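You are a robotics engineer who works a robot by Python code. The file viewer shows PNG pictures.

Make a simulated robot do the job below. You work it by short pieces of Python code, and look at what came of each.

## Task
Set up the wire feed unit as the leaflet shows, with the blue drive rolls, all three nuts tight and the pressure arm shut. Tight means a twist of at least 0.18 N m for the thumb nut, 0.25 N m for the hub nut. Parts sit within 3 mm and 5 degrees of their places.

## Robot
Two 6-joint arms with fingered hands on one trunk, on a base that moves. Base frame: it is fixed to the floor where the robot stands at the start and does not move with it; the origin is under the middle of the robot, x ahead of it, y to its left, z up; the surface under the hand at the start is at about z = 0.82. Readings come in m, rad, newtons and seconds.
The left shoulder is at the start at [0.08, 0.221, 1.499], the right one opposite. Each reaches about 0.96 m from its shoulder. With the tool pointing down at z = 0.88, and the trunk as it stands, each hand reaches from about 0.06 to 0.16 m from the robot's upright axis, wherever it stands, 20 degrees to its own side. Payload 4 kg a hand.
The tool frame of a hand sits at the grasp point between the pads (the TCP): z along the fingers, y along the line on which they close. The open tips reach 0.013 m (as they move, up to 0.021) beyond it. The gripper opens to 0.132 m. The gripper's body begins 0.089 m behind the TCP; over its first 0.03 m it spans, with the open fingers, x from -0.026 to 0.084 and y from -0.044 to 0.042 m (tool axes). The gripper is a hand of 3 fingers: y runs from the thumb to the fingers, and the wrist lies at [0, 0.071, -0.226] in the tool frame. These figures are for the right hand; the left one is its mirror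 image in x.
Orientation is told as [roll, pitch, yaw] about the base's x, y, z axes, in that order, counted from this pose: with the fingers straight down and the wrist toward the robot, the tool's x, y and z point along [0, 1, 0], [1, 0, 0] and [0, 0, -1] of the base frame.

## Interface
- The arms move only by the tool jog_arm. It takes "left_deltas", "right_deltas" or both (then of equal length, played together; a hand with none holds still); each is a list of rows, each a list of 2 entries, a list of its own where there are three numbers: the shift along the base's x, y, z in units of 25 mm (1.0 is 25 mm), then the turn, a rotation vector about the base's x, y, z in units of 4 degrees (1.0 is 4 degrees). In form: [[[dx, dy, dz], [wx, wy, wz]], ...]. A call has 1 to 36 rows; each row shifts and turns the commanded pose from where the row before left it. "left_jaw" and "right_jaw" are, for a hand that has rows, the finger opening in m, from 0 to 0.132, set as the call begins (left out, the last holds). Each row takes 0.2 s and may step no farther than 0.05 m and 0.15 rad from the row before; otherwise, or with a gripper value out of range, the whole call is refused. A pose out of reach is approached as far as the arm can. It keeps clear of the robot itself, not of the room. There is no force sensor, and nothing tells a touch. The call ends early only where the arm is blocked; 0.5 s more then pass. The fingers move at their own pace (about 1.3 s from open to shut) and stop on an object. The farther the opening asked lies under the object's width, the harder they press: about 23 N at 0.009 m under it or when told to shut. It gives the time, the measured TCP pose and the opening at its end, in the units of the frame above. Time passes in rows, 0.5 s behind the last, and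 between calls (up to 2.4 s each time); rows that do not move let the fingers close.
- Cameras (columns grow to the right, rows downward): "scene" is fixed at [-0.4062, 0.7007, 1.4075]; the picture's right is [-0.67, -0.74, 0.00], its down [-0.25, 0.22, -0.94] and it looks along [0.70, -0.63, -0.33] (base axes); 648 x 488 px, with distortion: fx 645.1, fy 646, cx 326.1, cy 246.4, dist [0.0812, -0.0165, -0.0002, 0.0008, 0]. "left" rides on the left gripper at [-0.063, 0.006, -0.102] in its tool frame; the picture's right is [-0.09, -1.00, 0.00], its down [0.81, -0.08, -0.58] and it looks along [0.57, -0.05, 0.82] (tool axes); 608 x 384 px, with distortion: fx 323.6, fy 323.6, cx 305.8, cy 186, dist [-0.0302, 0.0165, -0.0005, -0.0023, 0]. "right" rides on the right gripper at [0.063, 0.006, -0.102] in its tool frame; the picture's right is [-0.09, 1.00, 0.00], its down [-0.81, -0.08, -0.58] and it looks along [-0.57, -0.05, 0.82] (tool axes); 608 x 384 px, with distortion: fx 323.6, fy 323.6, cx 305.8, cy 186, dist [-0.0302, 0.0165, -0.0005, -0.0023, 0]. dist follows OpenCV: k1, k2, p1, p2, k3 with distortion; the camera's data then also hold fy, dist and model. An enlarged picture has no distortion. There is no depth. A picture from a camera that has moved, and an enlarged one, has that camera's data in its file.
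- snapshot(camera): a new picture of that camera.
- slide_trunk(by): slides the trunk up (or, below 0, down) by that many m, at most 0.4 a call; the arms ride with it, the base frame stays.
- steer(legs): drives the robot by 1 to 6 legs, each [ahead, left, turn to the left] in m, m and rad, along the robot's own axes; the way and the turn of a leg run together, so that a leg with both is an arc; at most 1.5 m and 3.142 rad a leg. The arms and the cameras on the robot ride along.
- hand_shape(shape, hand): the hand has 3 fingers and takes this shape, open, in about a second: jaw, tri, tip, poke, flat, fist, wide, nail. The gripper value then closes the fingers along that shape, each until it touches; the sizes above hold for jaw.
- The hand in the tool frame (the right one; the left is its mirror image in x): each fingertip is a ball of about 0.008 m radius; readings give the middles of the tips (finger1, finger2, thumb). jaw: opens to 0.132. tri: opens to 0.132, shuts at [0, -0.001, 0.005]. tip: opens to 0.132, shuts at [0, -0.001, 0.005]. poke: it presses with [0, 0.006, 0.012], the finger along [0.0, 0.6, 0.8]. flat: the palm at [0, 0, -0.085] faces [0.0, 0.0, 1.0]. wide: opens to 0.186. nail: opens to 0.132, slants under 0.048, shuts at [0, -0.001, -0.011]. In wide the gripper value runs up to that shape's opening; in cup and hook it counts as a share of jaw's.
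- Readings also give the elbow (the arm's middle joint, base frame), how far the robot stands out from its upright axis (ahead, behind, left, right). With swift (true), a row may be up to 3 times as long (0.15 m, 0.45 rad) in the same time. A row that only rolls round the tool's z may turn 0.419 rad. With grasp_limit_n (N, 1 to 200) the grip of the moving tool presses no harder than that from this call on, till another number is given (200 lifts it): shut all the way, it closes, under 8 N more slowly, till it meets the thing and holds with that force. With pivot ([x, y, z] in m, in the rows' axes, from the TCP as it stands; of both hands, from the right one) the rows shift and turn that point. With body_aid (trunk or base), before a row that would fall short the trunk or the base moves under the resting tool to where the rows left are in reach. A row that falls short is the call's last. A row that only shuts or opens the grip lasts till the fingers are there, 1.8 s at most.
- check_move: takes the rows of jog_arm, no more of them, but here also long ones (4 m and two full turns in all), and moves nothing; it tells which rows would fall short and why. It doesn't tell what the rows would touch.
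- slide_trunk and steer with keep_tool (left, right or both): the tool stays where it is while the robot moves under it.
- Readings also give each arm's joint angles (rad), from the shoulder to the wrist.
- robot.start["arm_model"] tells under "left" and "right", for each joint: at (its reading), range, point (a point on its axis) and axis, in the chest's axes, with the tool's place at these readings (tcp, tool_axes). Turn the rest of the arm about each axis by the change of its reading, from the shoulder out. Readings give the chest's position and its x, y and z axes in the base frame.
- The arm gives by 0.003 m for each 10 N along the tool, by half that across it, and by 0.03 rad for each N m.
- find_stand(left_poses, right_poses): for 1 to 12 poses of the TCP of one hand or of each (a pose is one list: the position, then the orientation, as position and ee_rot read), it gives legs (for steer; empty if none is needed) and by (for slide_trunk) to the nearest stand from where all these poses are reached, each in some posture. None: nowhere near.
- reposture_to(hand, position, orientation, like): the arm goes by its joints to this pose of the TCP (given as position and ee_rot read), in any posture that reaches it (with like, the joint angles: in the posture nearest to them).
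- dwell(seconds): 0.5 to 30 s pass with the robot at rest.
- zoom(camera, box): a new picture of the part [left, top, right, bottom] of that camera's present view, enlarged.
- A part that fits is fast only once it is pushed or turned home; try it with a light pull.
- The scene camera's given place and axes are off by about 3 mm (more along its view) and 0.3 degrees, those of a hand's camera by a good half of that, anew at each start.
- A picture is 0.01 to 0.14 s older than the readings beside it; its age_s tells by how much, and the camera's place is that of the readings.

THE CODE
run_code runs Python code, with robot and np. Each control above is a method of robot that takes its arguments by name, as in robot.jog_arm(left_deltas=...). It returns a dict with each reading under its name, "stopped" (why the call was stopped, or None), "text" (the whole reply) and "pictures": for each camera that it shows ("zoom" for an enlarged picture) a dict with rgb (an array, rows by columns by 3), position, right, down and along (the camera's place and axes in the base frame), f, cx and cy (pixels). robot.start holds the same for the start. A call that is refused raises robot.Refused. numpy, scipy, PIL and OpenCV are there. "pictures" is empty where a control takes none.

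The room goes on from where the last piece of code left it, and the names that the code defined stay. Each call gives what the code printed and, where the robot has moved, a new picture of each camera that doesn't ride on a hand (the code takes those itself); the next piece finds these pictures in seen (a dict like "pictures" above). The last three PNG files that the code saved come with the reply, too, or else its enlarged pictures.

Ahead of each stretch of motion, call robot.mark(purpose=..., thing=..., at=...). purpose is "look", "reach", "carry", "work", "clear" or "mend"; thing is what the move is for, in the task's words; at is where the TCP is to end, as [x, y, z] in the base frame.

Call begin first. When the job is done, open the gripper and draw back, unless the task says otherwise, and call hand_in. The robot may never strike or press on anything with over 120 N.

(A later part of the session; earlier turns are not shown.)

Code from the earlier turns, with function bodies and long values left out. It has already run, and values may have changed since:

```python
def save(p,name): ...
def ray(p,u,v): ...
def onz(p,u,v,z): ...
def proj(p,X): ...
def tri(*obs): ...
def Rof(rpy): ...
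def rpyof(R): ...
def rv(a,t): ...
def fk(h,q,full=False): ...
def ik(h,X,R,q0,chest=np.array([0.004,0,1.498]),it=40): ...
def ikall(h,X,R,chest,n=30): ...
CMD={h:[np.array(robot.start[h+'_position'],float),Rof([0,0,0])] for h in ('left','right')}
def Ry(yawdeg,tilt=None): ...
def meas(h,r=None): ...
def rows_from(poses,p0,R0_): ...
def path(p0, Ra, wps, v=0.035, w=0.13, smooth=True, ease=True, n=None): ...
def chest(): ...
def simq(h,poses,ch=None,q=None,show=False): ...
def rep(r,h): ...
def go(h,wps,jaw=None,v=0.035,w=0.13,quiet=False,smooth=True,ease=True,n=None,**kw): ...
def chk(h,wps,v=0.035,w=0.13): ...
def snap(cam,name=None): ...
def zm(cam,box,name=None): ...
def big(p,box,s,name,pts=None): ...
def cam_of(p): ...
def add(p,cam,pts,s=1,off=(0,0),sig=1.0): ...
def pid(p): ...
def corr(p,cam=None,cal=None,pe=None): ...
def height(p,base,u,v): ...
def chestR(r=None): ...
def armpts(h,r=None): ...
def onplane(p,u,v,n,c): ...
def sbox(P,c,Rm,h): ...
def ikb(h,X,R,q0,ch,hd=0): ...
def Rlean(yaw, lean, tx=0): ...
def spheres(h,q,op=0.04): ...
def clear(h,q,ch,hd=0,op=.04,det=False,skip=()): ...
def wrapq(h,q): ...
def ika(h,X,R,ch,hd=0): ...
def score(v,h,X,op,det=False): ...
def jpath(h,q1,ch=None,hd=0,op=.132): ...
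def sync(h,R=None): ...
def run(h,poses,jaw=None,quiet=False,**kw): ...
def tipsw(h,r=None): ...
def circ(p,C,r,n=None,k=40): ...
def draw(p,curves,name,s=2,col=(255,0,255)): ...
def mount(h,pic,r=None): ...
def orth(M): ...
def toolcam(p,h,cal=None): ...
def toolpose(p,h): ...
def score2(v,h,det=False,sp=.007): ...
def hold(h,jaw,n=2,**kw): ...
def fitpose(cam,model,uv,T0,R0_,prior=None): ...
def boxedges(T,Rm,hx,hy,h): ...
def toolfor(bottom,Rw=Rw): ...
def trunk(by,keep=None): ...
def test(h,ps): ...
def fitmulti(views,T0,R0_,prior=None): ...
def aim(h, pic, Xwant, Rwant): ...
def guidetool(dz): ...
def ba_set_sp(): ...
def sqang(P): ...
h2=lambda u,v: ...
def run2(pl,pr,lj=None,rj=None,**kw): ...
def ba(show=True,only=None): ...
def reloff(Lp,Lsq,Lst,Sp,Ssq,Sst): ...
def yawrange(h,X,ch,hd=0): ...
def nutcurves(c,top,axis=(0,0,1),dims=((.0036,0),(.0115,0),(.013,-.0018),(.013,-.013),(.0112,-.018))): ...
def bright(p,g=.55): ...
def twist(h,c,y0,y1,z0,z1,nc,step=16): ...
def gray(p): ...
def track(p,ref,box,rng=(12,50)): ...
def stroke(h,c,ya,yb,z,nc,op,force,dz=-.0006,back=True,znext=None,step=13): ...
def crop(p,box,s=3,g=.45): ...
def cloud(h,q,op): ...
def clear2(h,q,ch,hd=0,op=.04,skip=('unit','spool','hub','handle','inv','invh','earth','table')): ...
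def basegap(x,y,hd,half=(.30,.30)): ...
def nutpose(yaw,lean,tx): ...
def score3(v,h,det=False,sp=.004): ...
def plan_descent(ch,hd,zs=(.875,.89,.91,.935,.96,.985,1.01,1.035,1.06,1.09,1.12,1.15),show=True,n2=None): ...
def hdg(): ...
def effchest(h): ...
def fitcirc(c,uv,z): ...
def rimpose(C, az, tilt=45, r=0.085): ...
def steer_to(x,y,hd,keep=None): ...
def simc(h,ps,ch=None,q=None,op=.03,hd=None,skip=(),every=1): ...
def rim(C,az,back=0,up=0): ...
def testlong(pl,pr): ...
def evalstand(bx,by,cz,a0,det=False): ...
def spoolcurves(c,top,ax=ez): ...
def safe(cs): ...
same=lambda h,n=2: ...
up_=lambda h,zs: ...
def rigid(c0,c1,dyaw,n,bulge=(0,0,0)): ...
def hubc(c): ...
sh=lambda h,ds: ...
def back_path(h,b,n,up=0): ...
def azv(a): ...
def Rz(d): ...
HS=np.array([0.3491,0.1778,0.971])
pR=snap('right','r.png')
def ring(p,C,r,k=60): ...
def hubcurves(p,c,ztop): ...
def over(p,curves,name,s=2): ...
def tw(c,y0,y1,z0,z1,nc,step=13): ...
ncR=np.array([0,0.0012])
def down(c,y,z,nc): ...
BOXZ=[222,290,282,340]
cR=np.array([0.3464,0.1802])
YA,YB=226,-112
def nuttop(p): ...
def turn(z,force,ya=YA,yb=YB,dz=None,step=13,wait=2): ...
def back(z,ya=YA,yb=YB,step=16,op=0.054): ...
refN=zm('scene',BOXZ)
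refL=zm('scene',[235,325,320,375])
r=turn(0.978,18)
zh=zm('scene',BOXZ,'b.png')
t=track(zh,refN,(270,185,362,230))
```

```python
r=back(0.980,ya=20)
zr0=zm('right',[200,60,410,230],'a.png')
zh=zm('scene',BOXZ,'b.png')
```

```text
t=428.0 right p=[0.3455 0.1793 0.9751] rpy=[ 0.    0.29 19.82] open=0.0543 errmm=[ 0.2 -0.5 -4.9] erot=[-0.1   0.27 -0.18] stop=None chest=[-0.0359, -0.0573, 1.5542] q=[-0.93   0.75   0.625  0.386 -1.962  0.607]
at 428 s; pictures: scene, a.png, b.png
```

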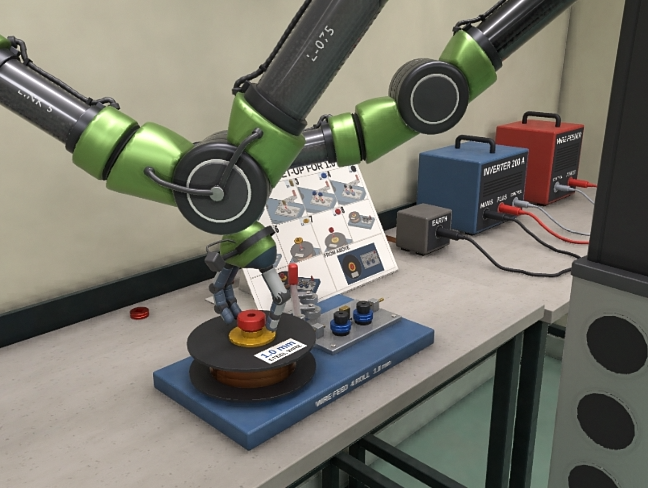

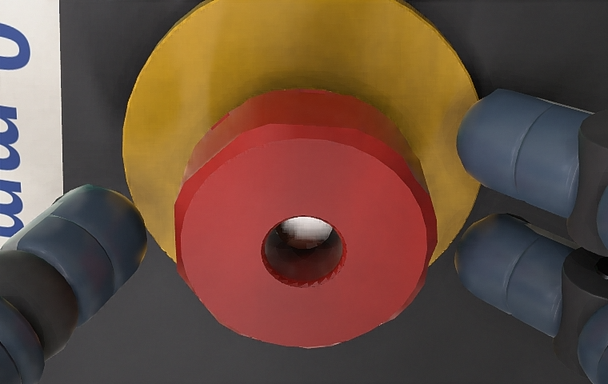

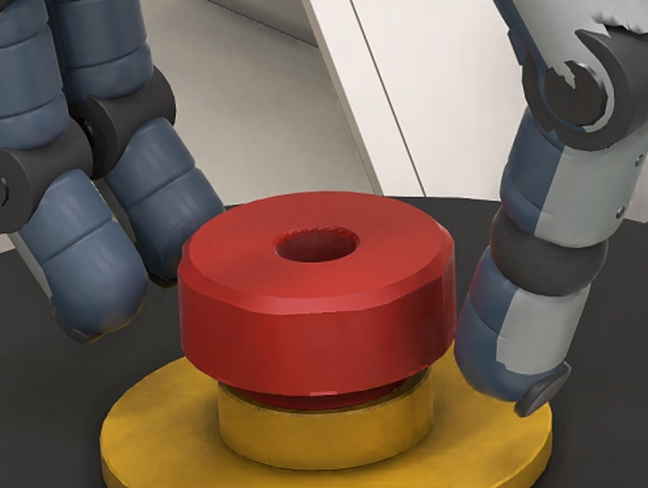

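```python
r=turn(0.980,200,ya=20,yb=-40,step=10,wait=3)
print(r['right_fingertips'])
zr1=zm('right',[200,60,410,230],'a.png')
zh=zm('scene',BOXZ,'b.png')
print(track(zh,refN,(270,185,362,230)))
```

```text
t=431.0 right p=[0.3469 0.1802 0.9737] rpy=[  0.06  -0.11 -39.59] open=0.0364 errmm=[ 1.4 -0.8 -6. ] erot=[-0.03 -0.12  0.41] stop=None chest=[-0.0337, -0.0578, 1.5554] q=[-0.873  0.487  1.079  0.696 -1.58   1.545]
[[0.0115, 0.025, 0.0053], [-0.0118, 0.0262, 0.0044], [0.0006, -0.0257, 0.0028]]
(np.int64(-12), 5.9, 0.61)
at 431 s; pictures: scene, a.png, b.png
```

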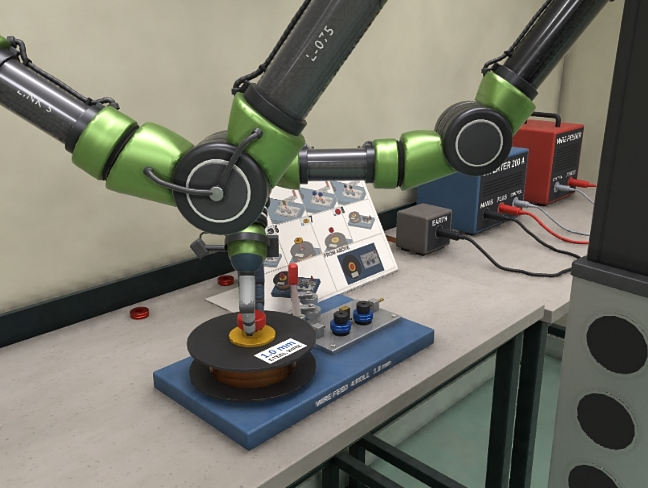

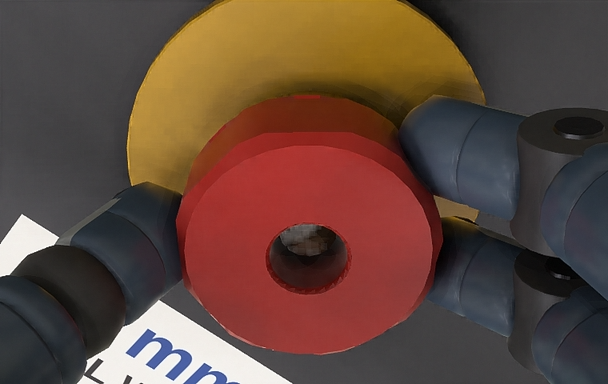

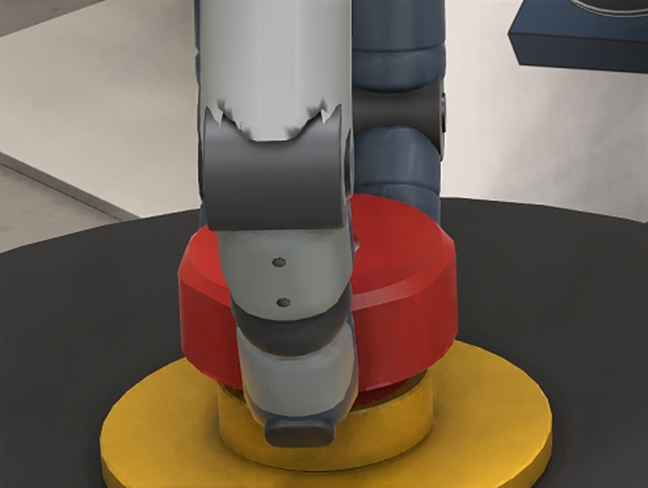

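```python
P,R=CMD['right']
r=run('right',tw(cR,-40,-60,P[2],P[2],ncR,step=7))
print(r['right_fingertips'])
zr2=zm('right',[200,60,410,230],'a.png')
zh2=zm('scene',BOXZ,'b.png')
```

```text
t=432.2 right p=[0.3483 0.1807 0.9739] rpy=[  0.06  -0.4  -59.42] open=0.0357 errmm=[ 2.5 -0.5 -5.8] erot=[-0.32 -0.25  0.58] stop=None chest=[-0.0339, -0.0582, 1.5553] q=[-0.881  0.412  1.199  0.661 -1.391  1.852]
[[0.0118, 0.0242, 0.0052], [-0.0118, 0.0262, 0.0044], [0.0006, -0.0257, 0.0028]]
at 432 s; pictures: scene, a.png, b.png
```

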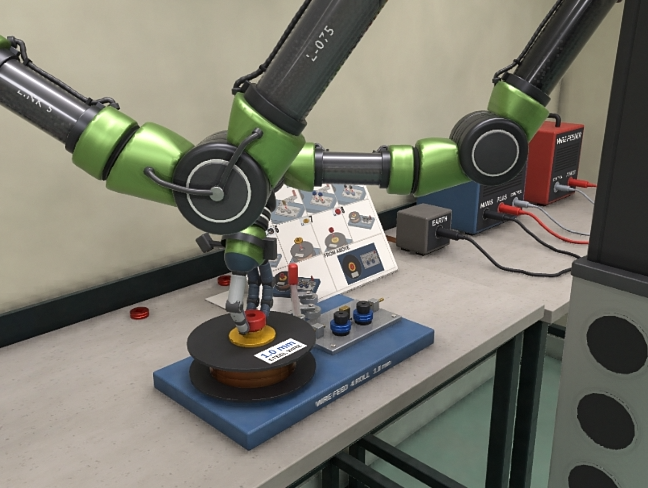

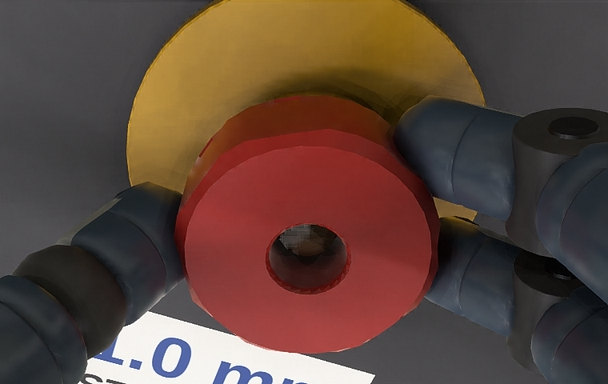

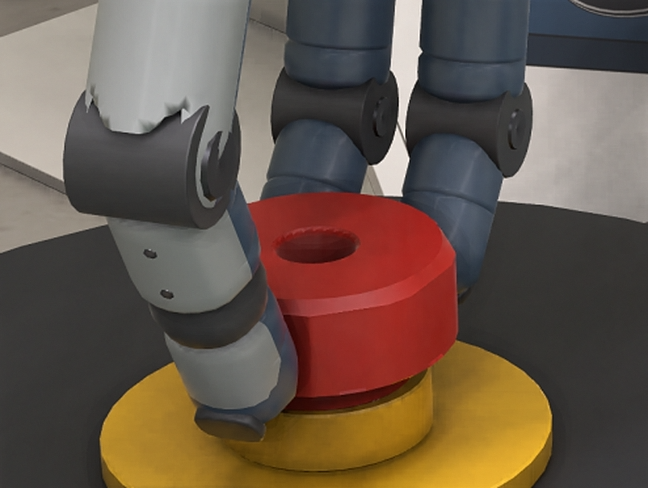

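```python
P,R=CMD['right']
r=run('right',tw(cR,-60,-75,P[2],P[2],ncR,step=5))
print(r['right_fingertips'])
zr3=zm('right',[200,60,410,230],'a.png')
zh3=zm('scene',BOXZ,'b.png')
from PIL import Image
def gam(a): return (255*(a/255.)**0.6).astype(np.uint8)
Image.fromarray(np.vstack([np.hstack([gam(z['rgb'][180:420,160:480]) for z in (zh,zh2,zh3)])])).resize((1920,480),Image.BICUBIC).save('c.png')
```

```text
t=433.3 right p=[0.3487 0.1805 0.9739] rpy=[  0.11  -0.23 -74.43] open=0.0357 errmm=[ 2.6 -0.9 -5.8] erot=[-0.19 -0.17  0.57] stop=None chest=[-0.0344, -0.0579, 1.554] q=[-0.897  0.358  1.279  0.585 -1.248  2.098]
[[0.0118, 0.0242, 0.0052], [-0.0118, 0.0262, 0.0044], [0.0006, -0.0257, 0.0028]]
at 433 s; pictures: scene, a.png, b.png, c.png
```

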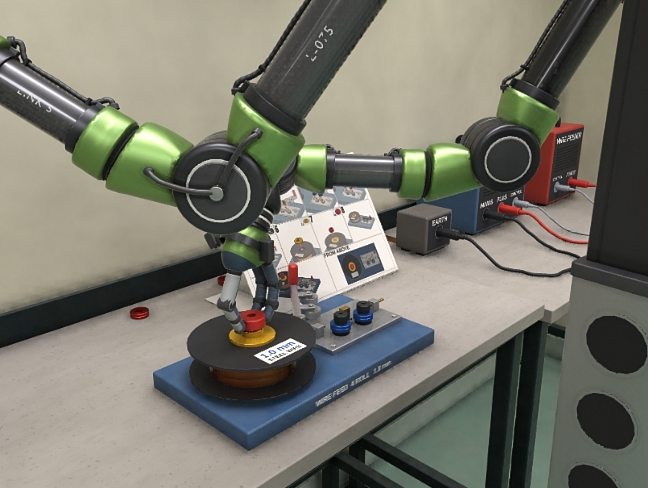

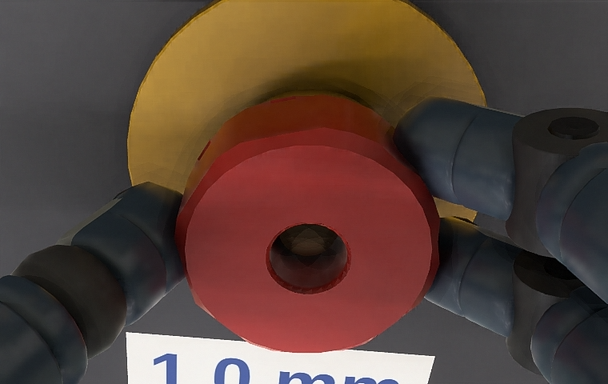

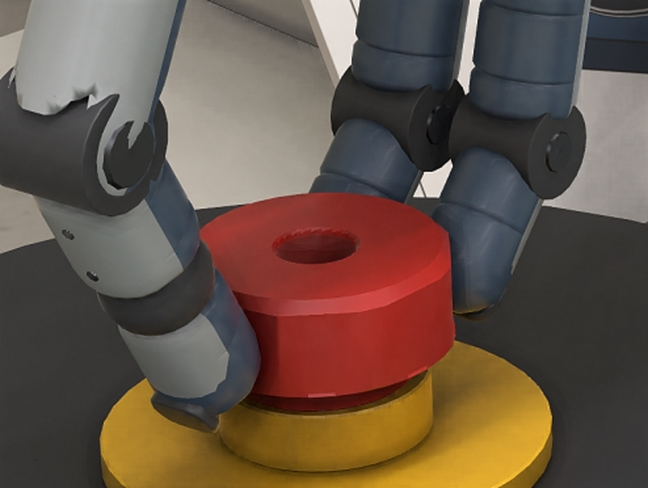

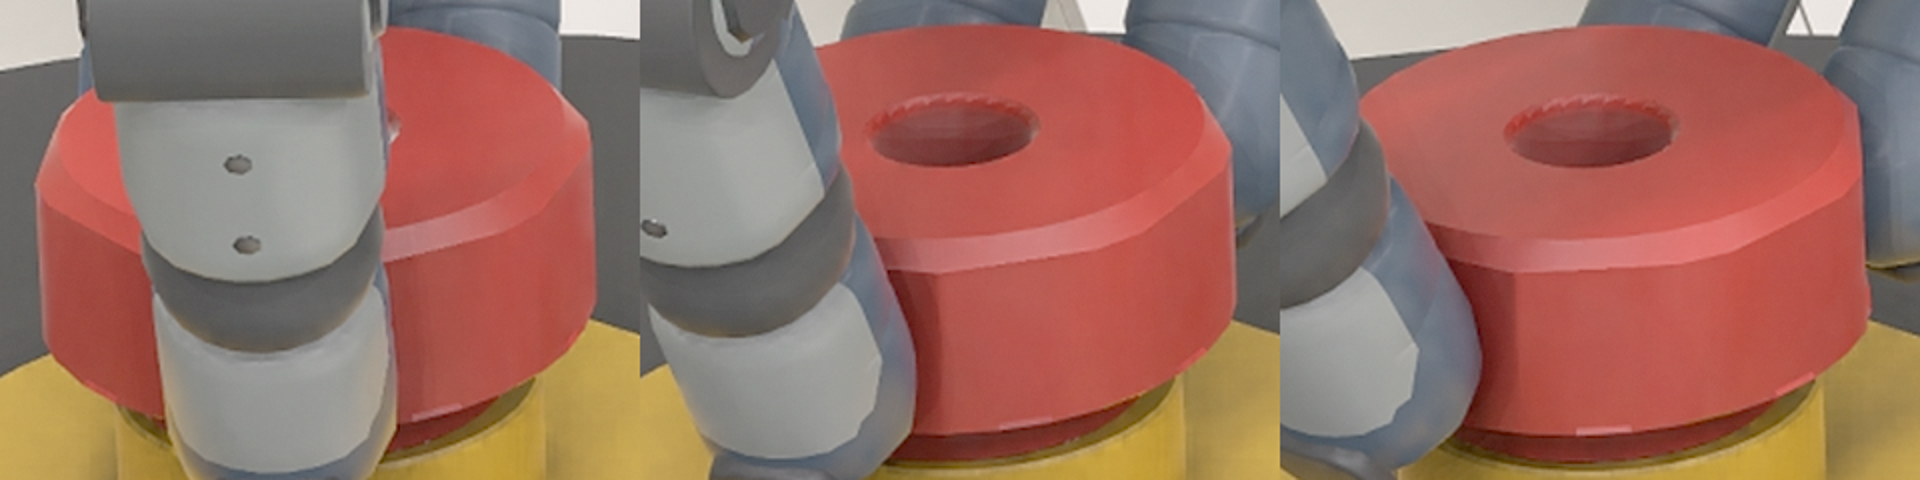

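```python
P,R=CMD['right']
r=run('right',tw(cR,-75,-95,P[2],P[2],ncR,step=5))
print(r['right_fingertips'])
zr4=zm('right',[200,60,410,230],'a.png')
zh4=zm('scene',BOXZ,'b.png')
Image.fromarray(np.vstack([np.hstack([gam(z['rgb'][180:420,160:480]) for z in (zh2,zh3,zh4)])])).resize((1920,480),Image.BICUBIC).save('c.png')
```

```text
t=434.6 right p=[0.3481 0.1793 0.9741] rpy=[  0.17  -0.06 -94.82] open=0.0357 errmm=[ 1.6 -2.1 -5.6] erot=[-0.07 -0.17  0.18] stop=None chest=[-0.0343, -0.0582, 1.5559] q=[-0.932  0.307  1.353  0.401 -1.079  2.482]
[[0.0118, 0.0242, 0.0052], [-0.0118, 0.0262, 0.0044], [0.0006, -0.0257, 0.0028]]
at 435 s; pictures: scene, a.png, b.png, c.png
```

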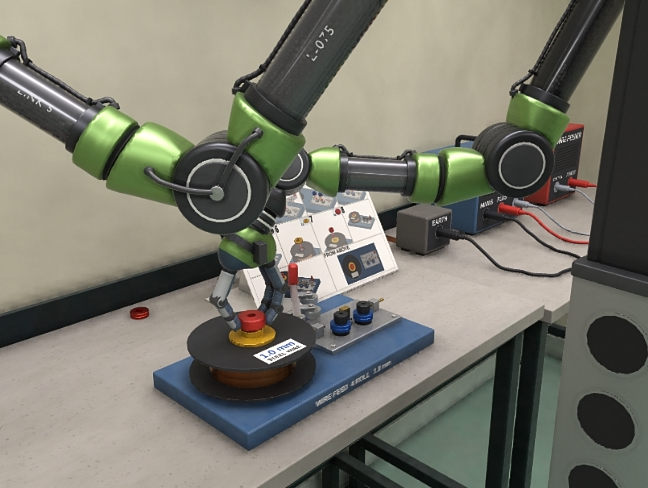

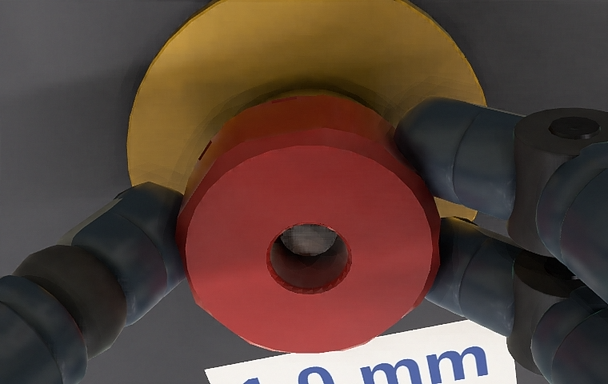

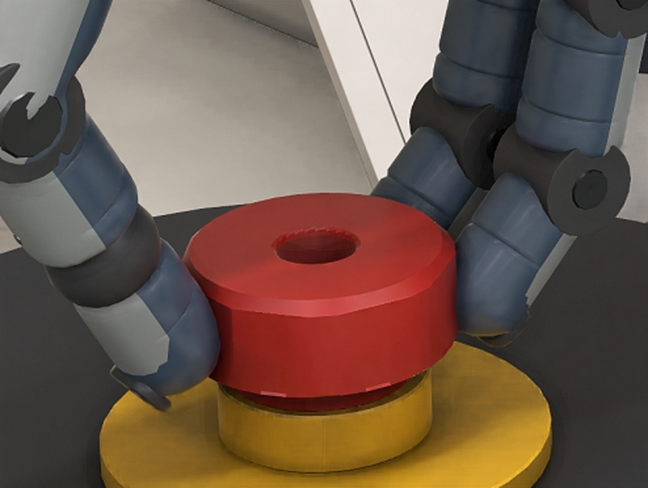

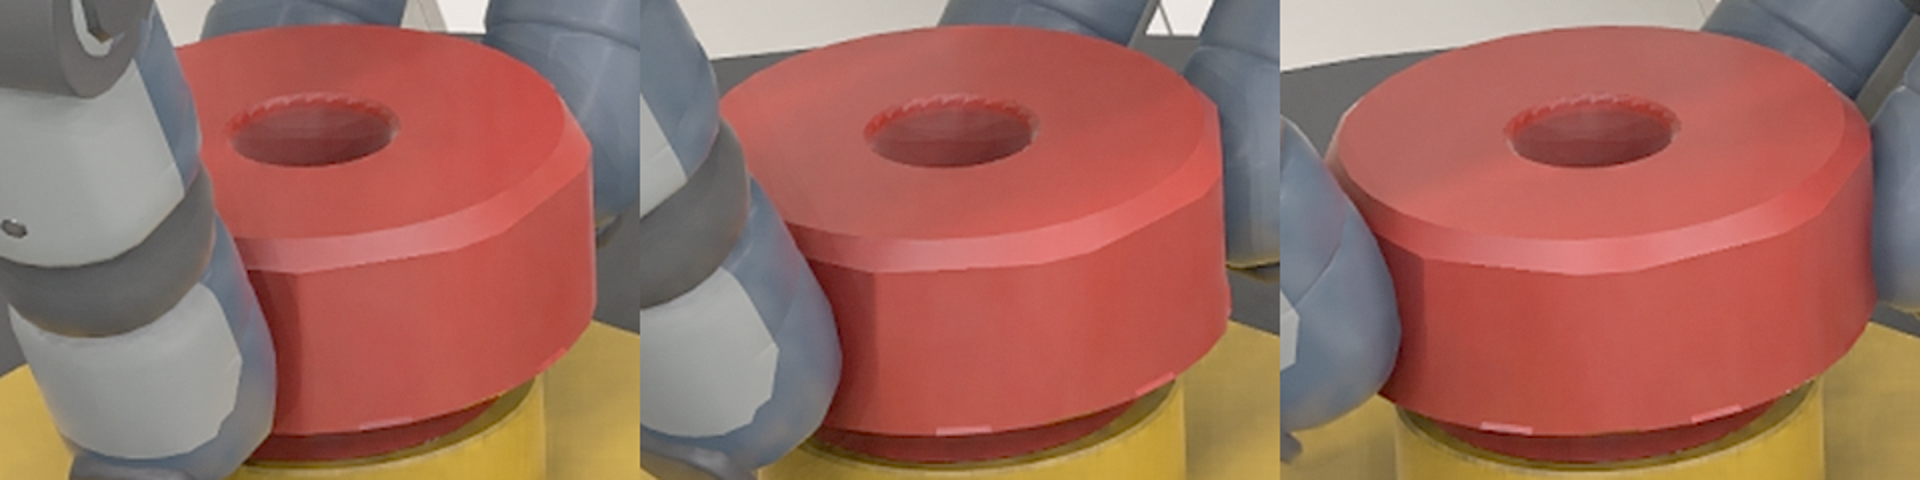

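```python
for z in (zh2,zh3,zh4): print(track(z,refN,(280,185,362,230)), track(z,zh2,(300,420,440,480),rng=(5,8)))
zl2=zm('scene',[235,325,320,375])
print(track(zl2,refL,(150,120,520,330),rng=(8,8)))
zz=zm('scene',[236,322,268,346],'a.png')
```

```text
(np.int64(1), 39.4, 0.97) (np.int64(0), 0.0, 1.0)
(np.int64(1), 39.8, 0.98) (np.int64(0), 0.1, 0.96)
(np.int64(1), 39.5, 0.98) (np.int64(0), 0.9, 0.83)
(np.int64(-5), 2.7, 0.98)
at 435 s; pictures: a.png
```

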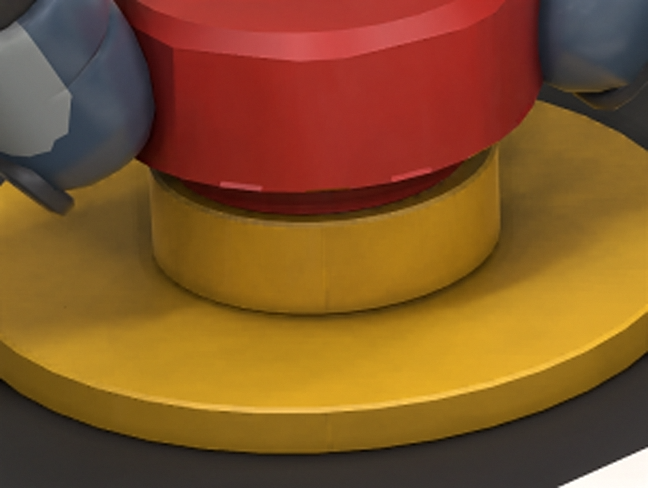

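```python
P,R=CMD['right']
r=run('right',tw(cR,-95,-115,P[2],P[2],ncR,step=7))
print(r['right_fingertips'])
zr5=zm('right',[200,60,410,230],'a.png')
zh5=zm('scene',BOXZ,'b.png')
Image.fromarray(np.vstack([np.hstack([gam(z['rgb'][180:480,160:480]) for z in (zh3,zh4,zh5)])])).resize((1920,600),Image.BICUBIC).save('c.png')
print(track(zh5,refN,(280,185,362,230)))
print(track(zm('scene',[235,325,320,375]),refL,(150,120,520,330),rng=(20,20)))
```

```text
t=435.9 right p=[0.3483 0.1789 0.9741] rpy=[   0.     -0.23 -114.71] open=0.0357 errmm=[ 1.4 -2.4 -5.6] erot=[-0.21  0.1   0.29] stop=None chest=[-0.0342, -0.0585, 1.556] q=[-0.976  0.284  1.386  0.136 -0.984  2.925]
[[0.0118, 0.0242, 0.0052], [-0.0118, 0.0262, 0.0044], [0.0006, -0.0257, 0.0028]]
(np.int64(1), 39.3, 0.98)
(np.int64(-9), 4.1, 0.96)
at 436 s; pictures: scene, a.png, b.png, c.png
```

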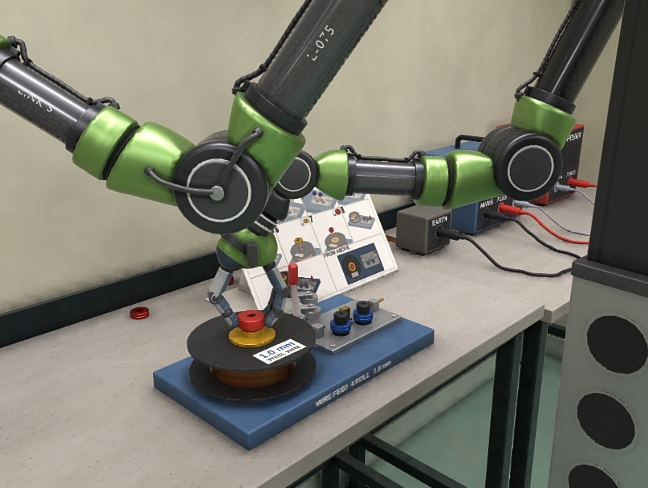

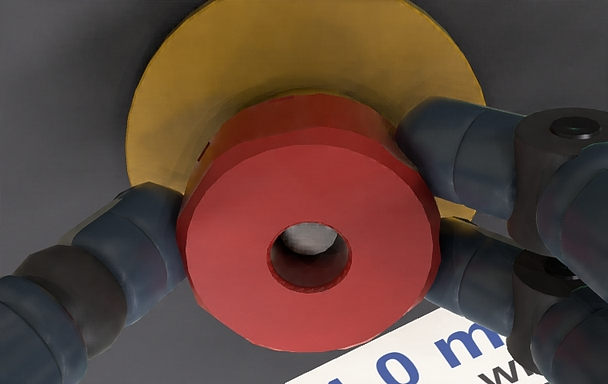

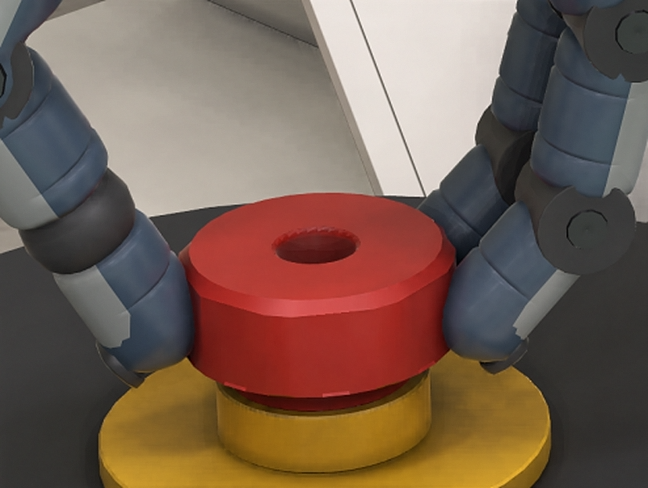

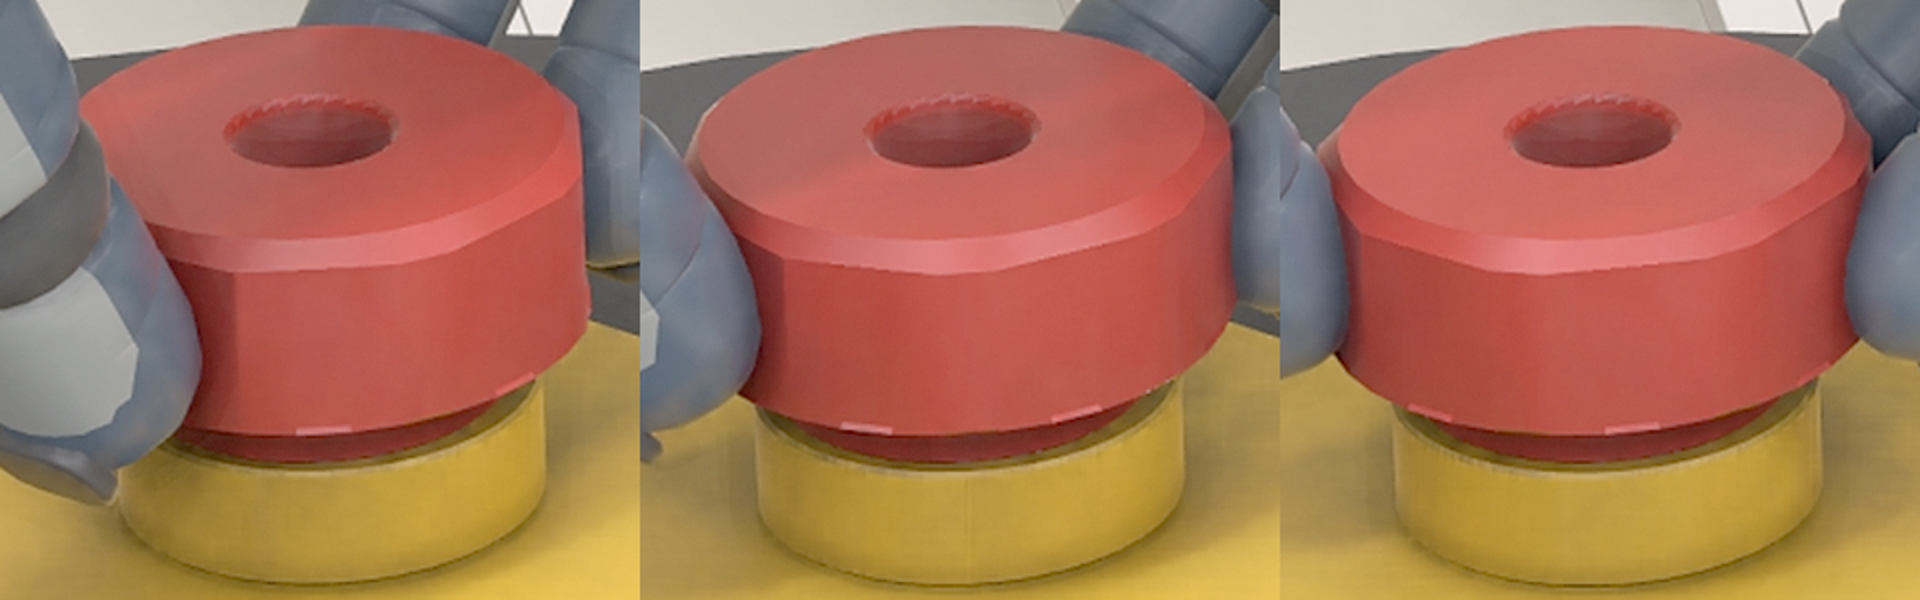

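```python
r=hold('right',0.054,2)
zh6=zm('scene',BOXZ)
P,R=CMD['right']
r=run('right',tw(cR,-115,-10,P[2],P[2]+0.001,ncR,step=16))
zr6=zm('right',[200,60,410,230],'a.png')
zh7=zm('scene',BOXZ,'b.png')
Image.fromarray(np.vstack([np.hstack([gam(z['rgb'][180:480,160:480]) for z in (zh5,zh6,zh7)])])).resize((1920,600),Image.BICUBIC).save('c.png')
```

```text
t=437.5 right p=[0.3479 0.1798 0.976 ] rpy=[   0.     -0.06 -115.39] open=0.0536 errmm=[ 1.  -1.5 -3.7] erot=[-0.05  0.02 -0.39] stop=None chest=[-0.0358, -0.0587, 1.5533] q=[-0.977  0.284  1.388  0.131 -0.983  2.939]
t=439.5 right p=[0.3465 0.1789 0.9761] rpy=[ -0.06  -0.06 -10.31] open=0.0535 errmm=[ 1.3 -1.5 -4.6] erot=[-0.07 -0.05 -0.31] stop=None chest=[-0.0361, -0.0581, 1.5541] q=[-0.89   0.611  0.878  0.614 -1.826  1.107]
at 440 s; pictures: scene, a.png, b.png, c.png
```

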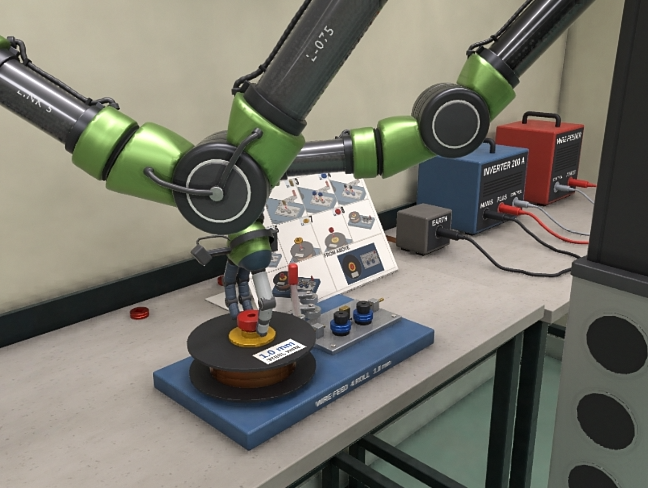

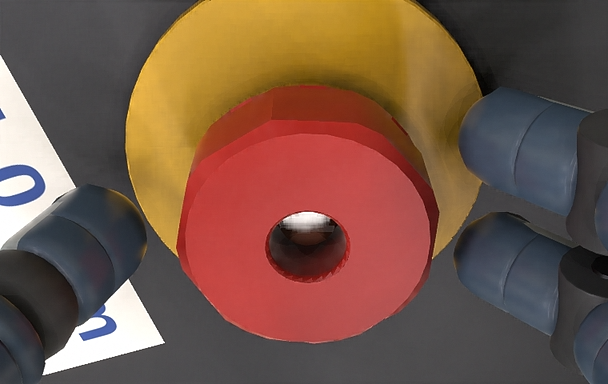

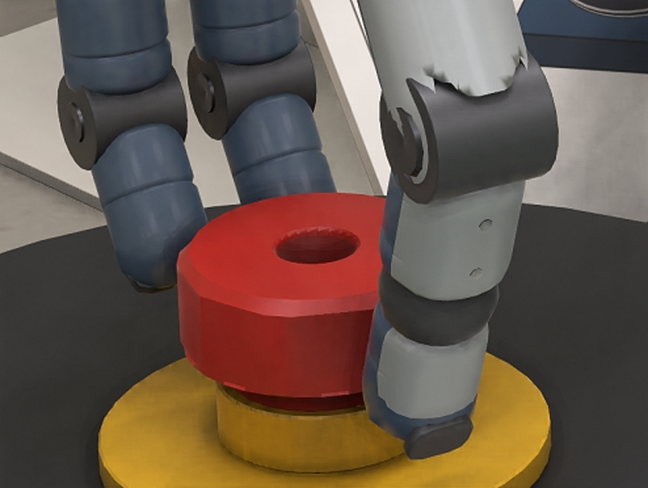

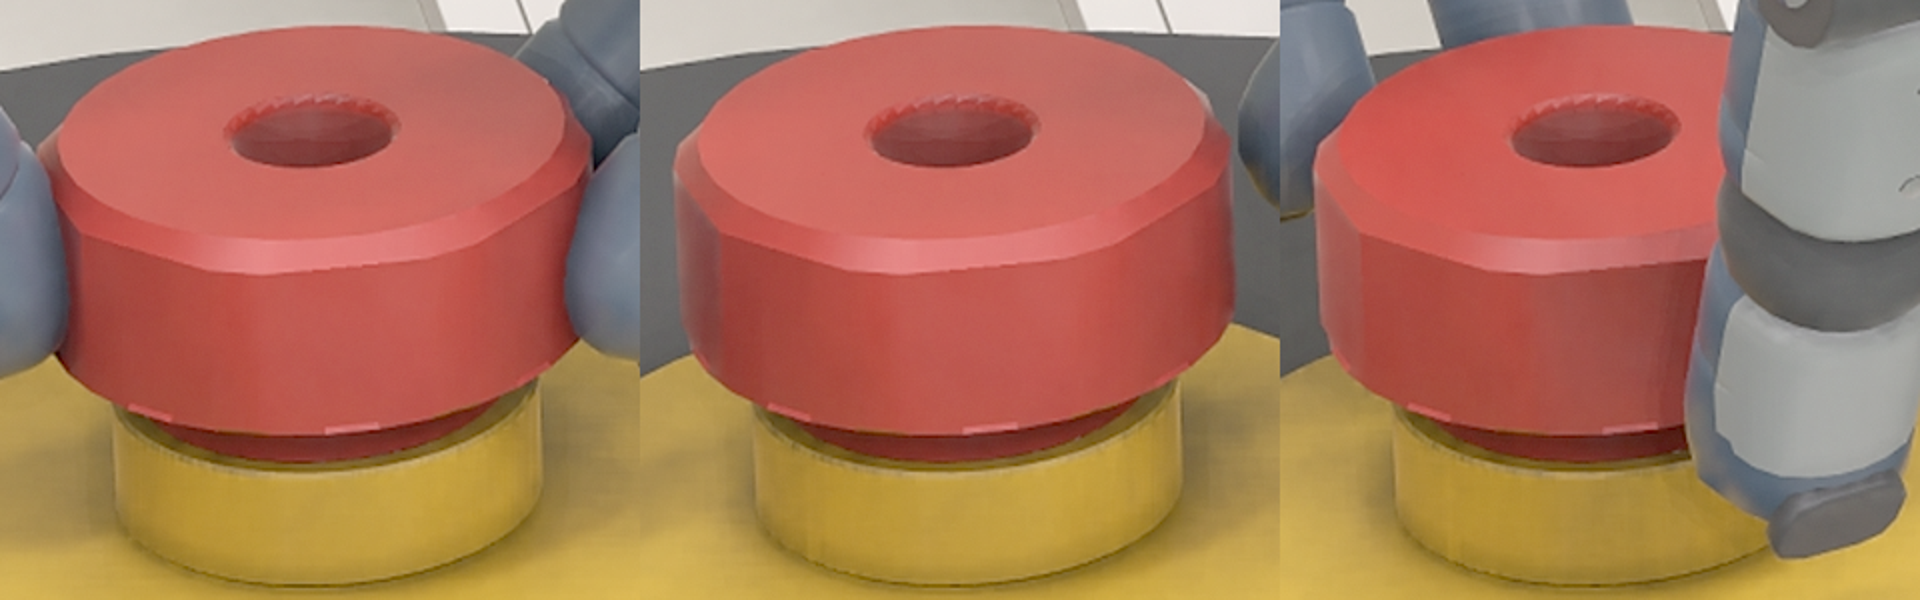

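```python
zl3=zm('scene',[245,330,315,372],'a.png')
save(refL,'b.png')
```

```text
at 440 s; pictures: a.png, b.png
```

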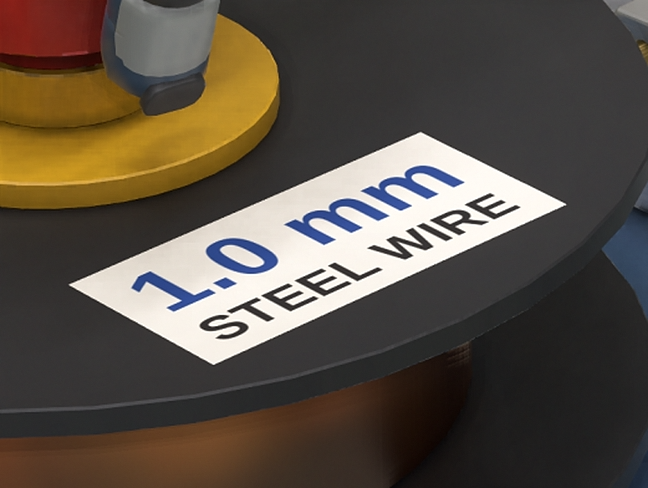

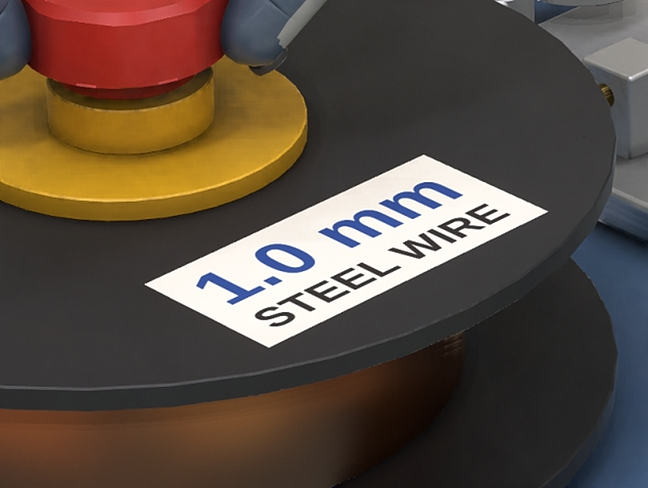

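```python
def labelaz(p,cs_):
    c=corr(p,'scene'); X=np.array([onz(c,u,v,0.9435) for u,v in cs_])
    m=X.mean(0); d=(X[1]-X[0])+(X[2]-X[3])
    return np.degrees(np.arctan2(m[1]-HS[1],m[0]-HS[0]))%360, np.degrees(np.arctan2(d[1],d[0]))%360, m
print(labelaz(refL,[(144,285),(424,155),(548,212),(269,348)]))
print(labelaz(zl3,[(68,285),(421,131),(567,205),(213,365)]))
```

```text
(np.float64(183.38821505480277), np.float64(274.49073672989357), array([0.2814, 0.1738, 0.9435]))
(np.float64(181.54041456728183), np.float64(272.37459174215667), array([0.2813, 0.176 , 0.9435]))
at 440 s; pictures: none, as the robot has not moved
```

```python
P,R=CMD['right']
r=hold('right',0.0,3,grasp_limit_n=200)
zr7=zm('right',[200,60,410,230])
r=run('right',tw(cR,-10,-40,P[2],P[2],ncR,step=6))
print(r['right_fingertips'])
zr8=zm('right',[200,60,410,230])
zh8=zm('scene',BOXZ,'b.png')
Image.fromarray(np.hstack([gam(z['rgb'][60:384,150:470]) for z in (zr6,zr7,zr8)])).resize((1920,648),Image.BICUBIC).save('c.png')
print(track(zm('scene',[235,325,320,375]),refL,(150,120,520,330),rng=(30,30)))
```

```text
t=441.1 right p=[0.3463 0.1796 0.9763] rpy=[ -0.11  -0.23 -10.49] open=0.0357 errmm=[ 1.1 -0.8 -4.4] erot=[-0.15 -0.21 -0.49] stop=None chest=[-0.0364, -0.0579, 1.5541] q=[-0.89   0.613  0.874  0.613 -1.82   1.11 ]
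t=442.8 right p=[0.3476 0.182  0.9756] rpy=[  0.17  -0.23 -39.36] open=0.0354 errmm=[ 2.1  1.  -5.1] erot=[-0.01 -0.29  0.64] stop=None chest=[-0.0344, -0.0569, 1.5552] q=[-0.874  0.489  1.082  0.695 -1.583  1.543]
[[0.0113, 0.0236, 0.0049], [-0.0121, 0.0273, 0.0049], [0.0004, -0.0258, 0.0042]]
(np.int64(-21), 8.3, 0.87)
at 443 s; pictures: scene, b.png, c.png
```

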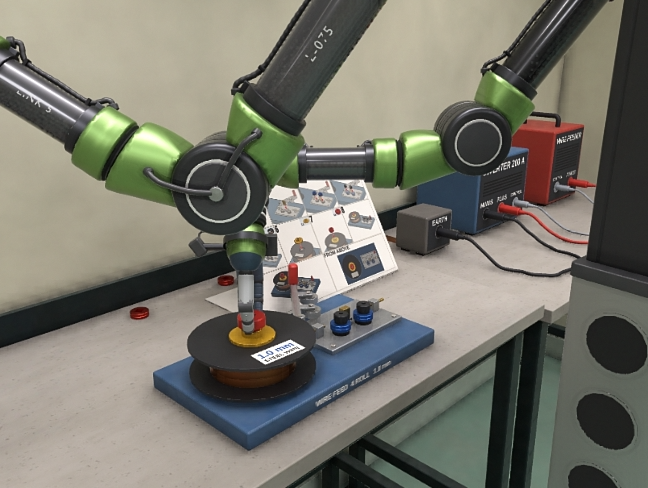

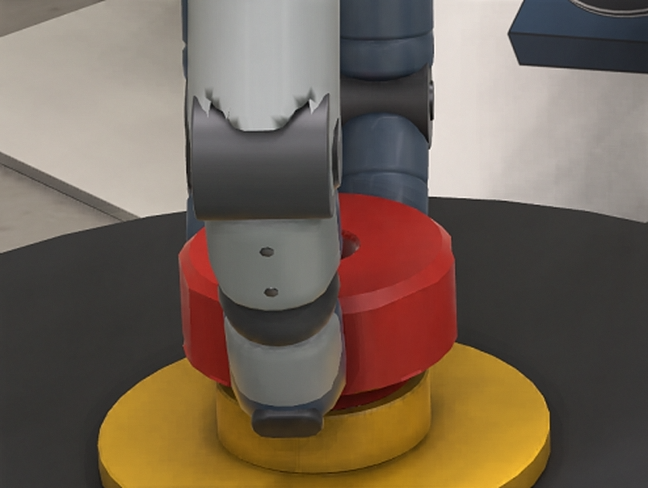

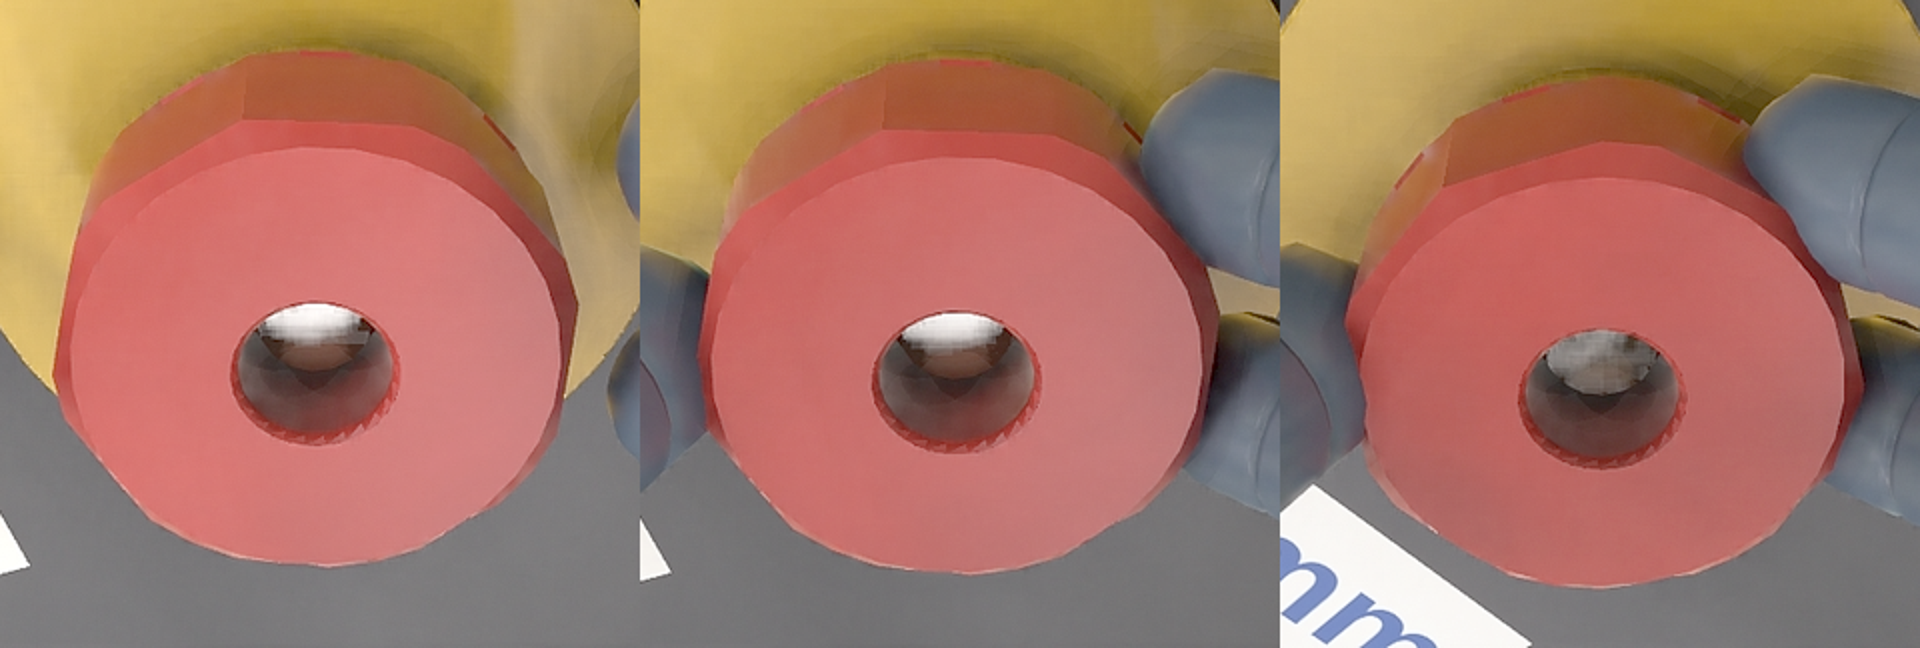

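```python
za=zm('scene',[275,255,345,345],'a.png')
crop_=pR['rgb'][60:220,110:400]
Image.fromarray(gam(crop_)).resize((290*4,160*4),Image.BICUBIC).save('b.png')
zlf=zm('scene',[330,240,395,290],'c.png')
```

```text
at 443 s; pictures: a.png, b.png, c.png
```

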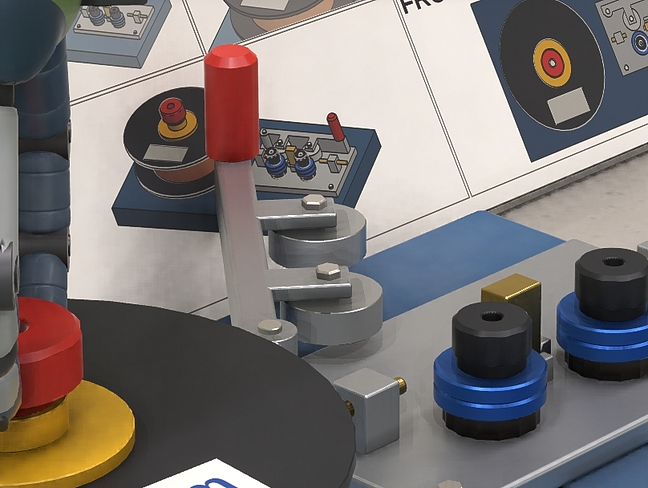

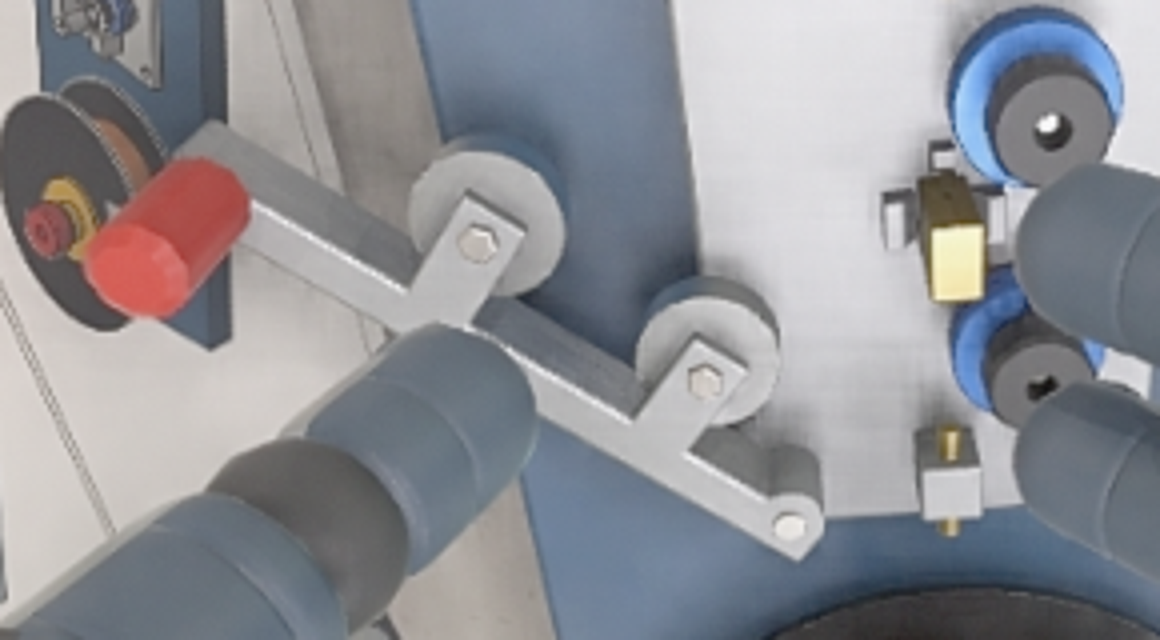

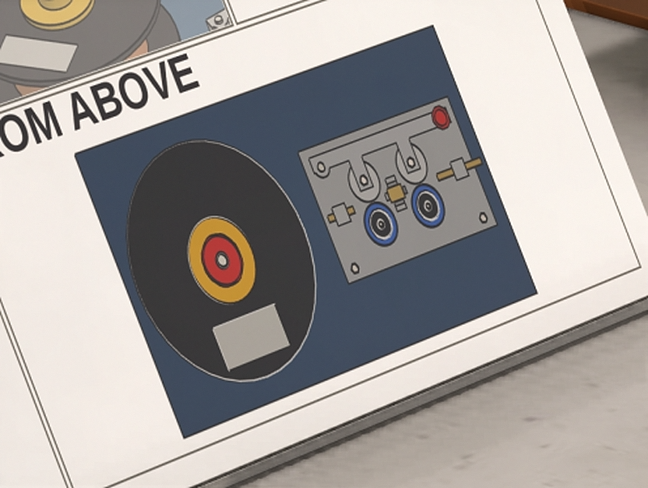

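```python
cp=corr(pR,'right'); ca=corr(za,'scene')
def f4(u,v): return (110+(u+0.5)/4-0.5, 60+(v+0.5)/4-0.5)
PV=tri((cp,*f4(790,525)),(ca,270,325)); print('pivot',PV)
B1=tri((cp,*f4(705,380)),(ca,328,269)); print('b1',B1)
B2=tri((cp,*f4(478,242)),(ca,314,200)); print('b2',B2)
HD=tri((cp,*f4(130,268)),(ca,230.5,50)); print('handle',HD)
S1=tri((cp,*f4(1043,387)),(ca,491,317)); S2=tri((cp,*f4(1053,125)),(ca,612,262)); print(S1,S2)
for nm,X in (('b1',B1),('b2',B2),('h',HD),('s1',S1),('s2',S2)):
    d=X[0]-PV[0]; print(nm,np.hypot(*d[:2]),np.degrees(np.arctan2(d[1],d[0])))
print(height(ca,np.r_[HD[0][:2],0.9],231,155))
```

```text
pivot (array([0.4015, 0.0369, 0.9168]), [0.0003, 0.0003])
b1 (array([ 0.4214, -0.0056,  0.9172]), [0.0002, 0.0002])
b2 (array([ 0.4699, -0.0408,  0.9172]), [0.0003, 0.0003])
handle (array([ 0.5286, -0.052 ,  0.9546]), [0.0002, 0.0002])
(array([ 0.3433, -0.0078,  0.9255]), [0.0001, 0.0001]) (array([ 0.3479, -0.0684,  0.925 ]), [0.0003, 0.0003])
b1 0.046912160674452454 -64.83632155885726
b2 0.10354189715305678 -48.60734568802474
h 0.15510068032807248 -34.9511279505796
s1 0.0733893649925529 -142.43813616486005
s2 0.11818362330248584 -116.95122199076275
[ 0.5291 -0.0513  0.9134]
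at 443 s; pictures: none, as the robot has not moved
```

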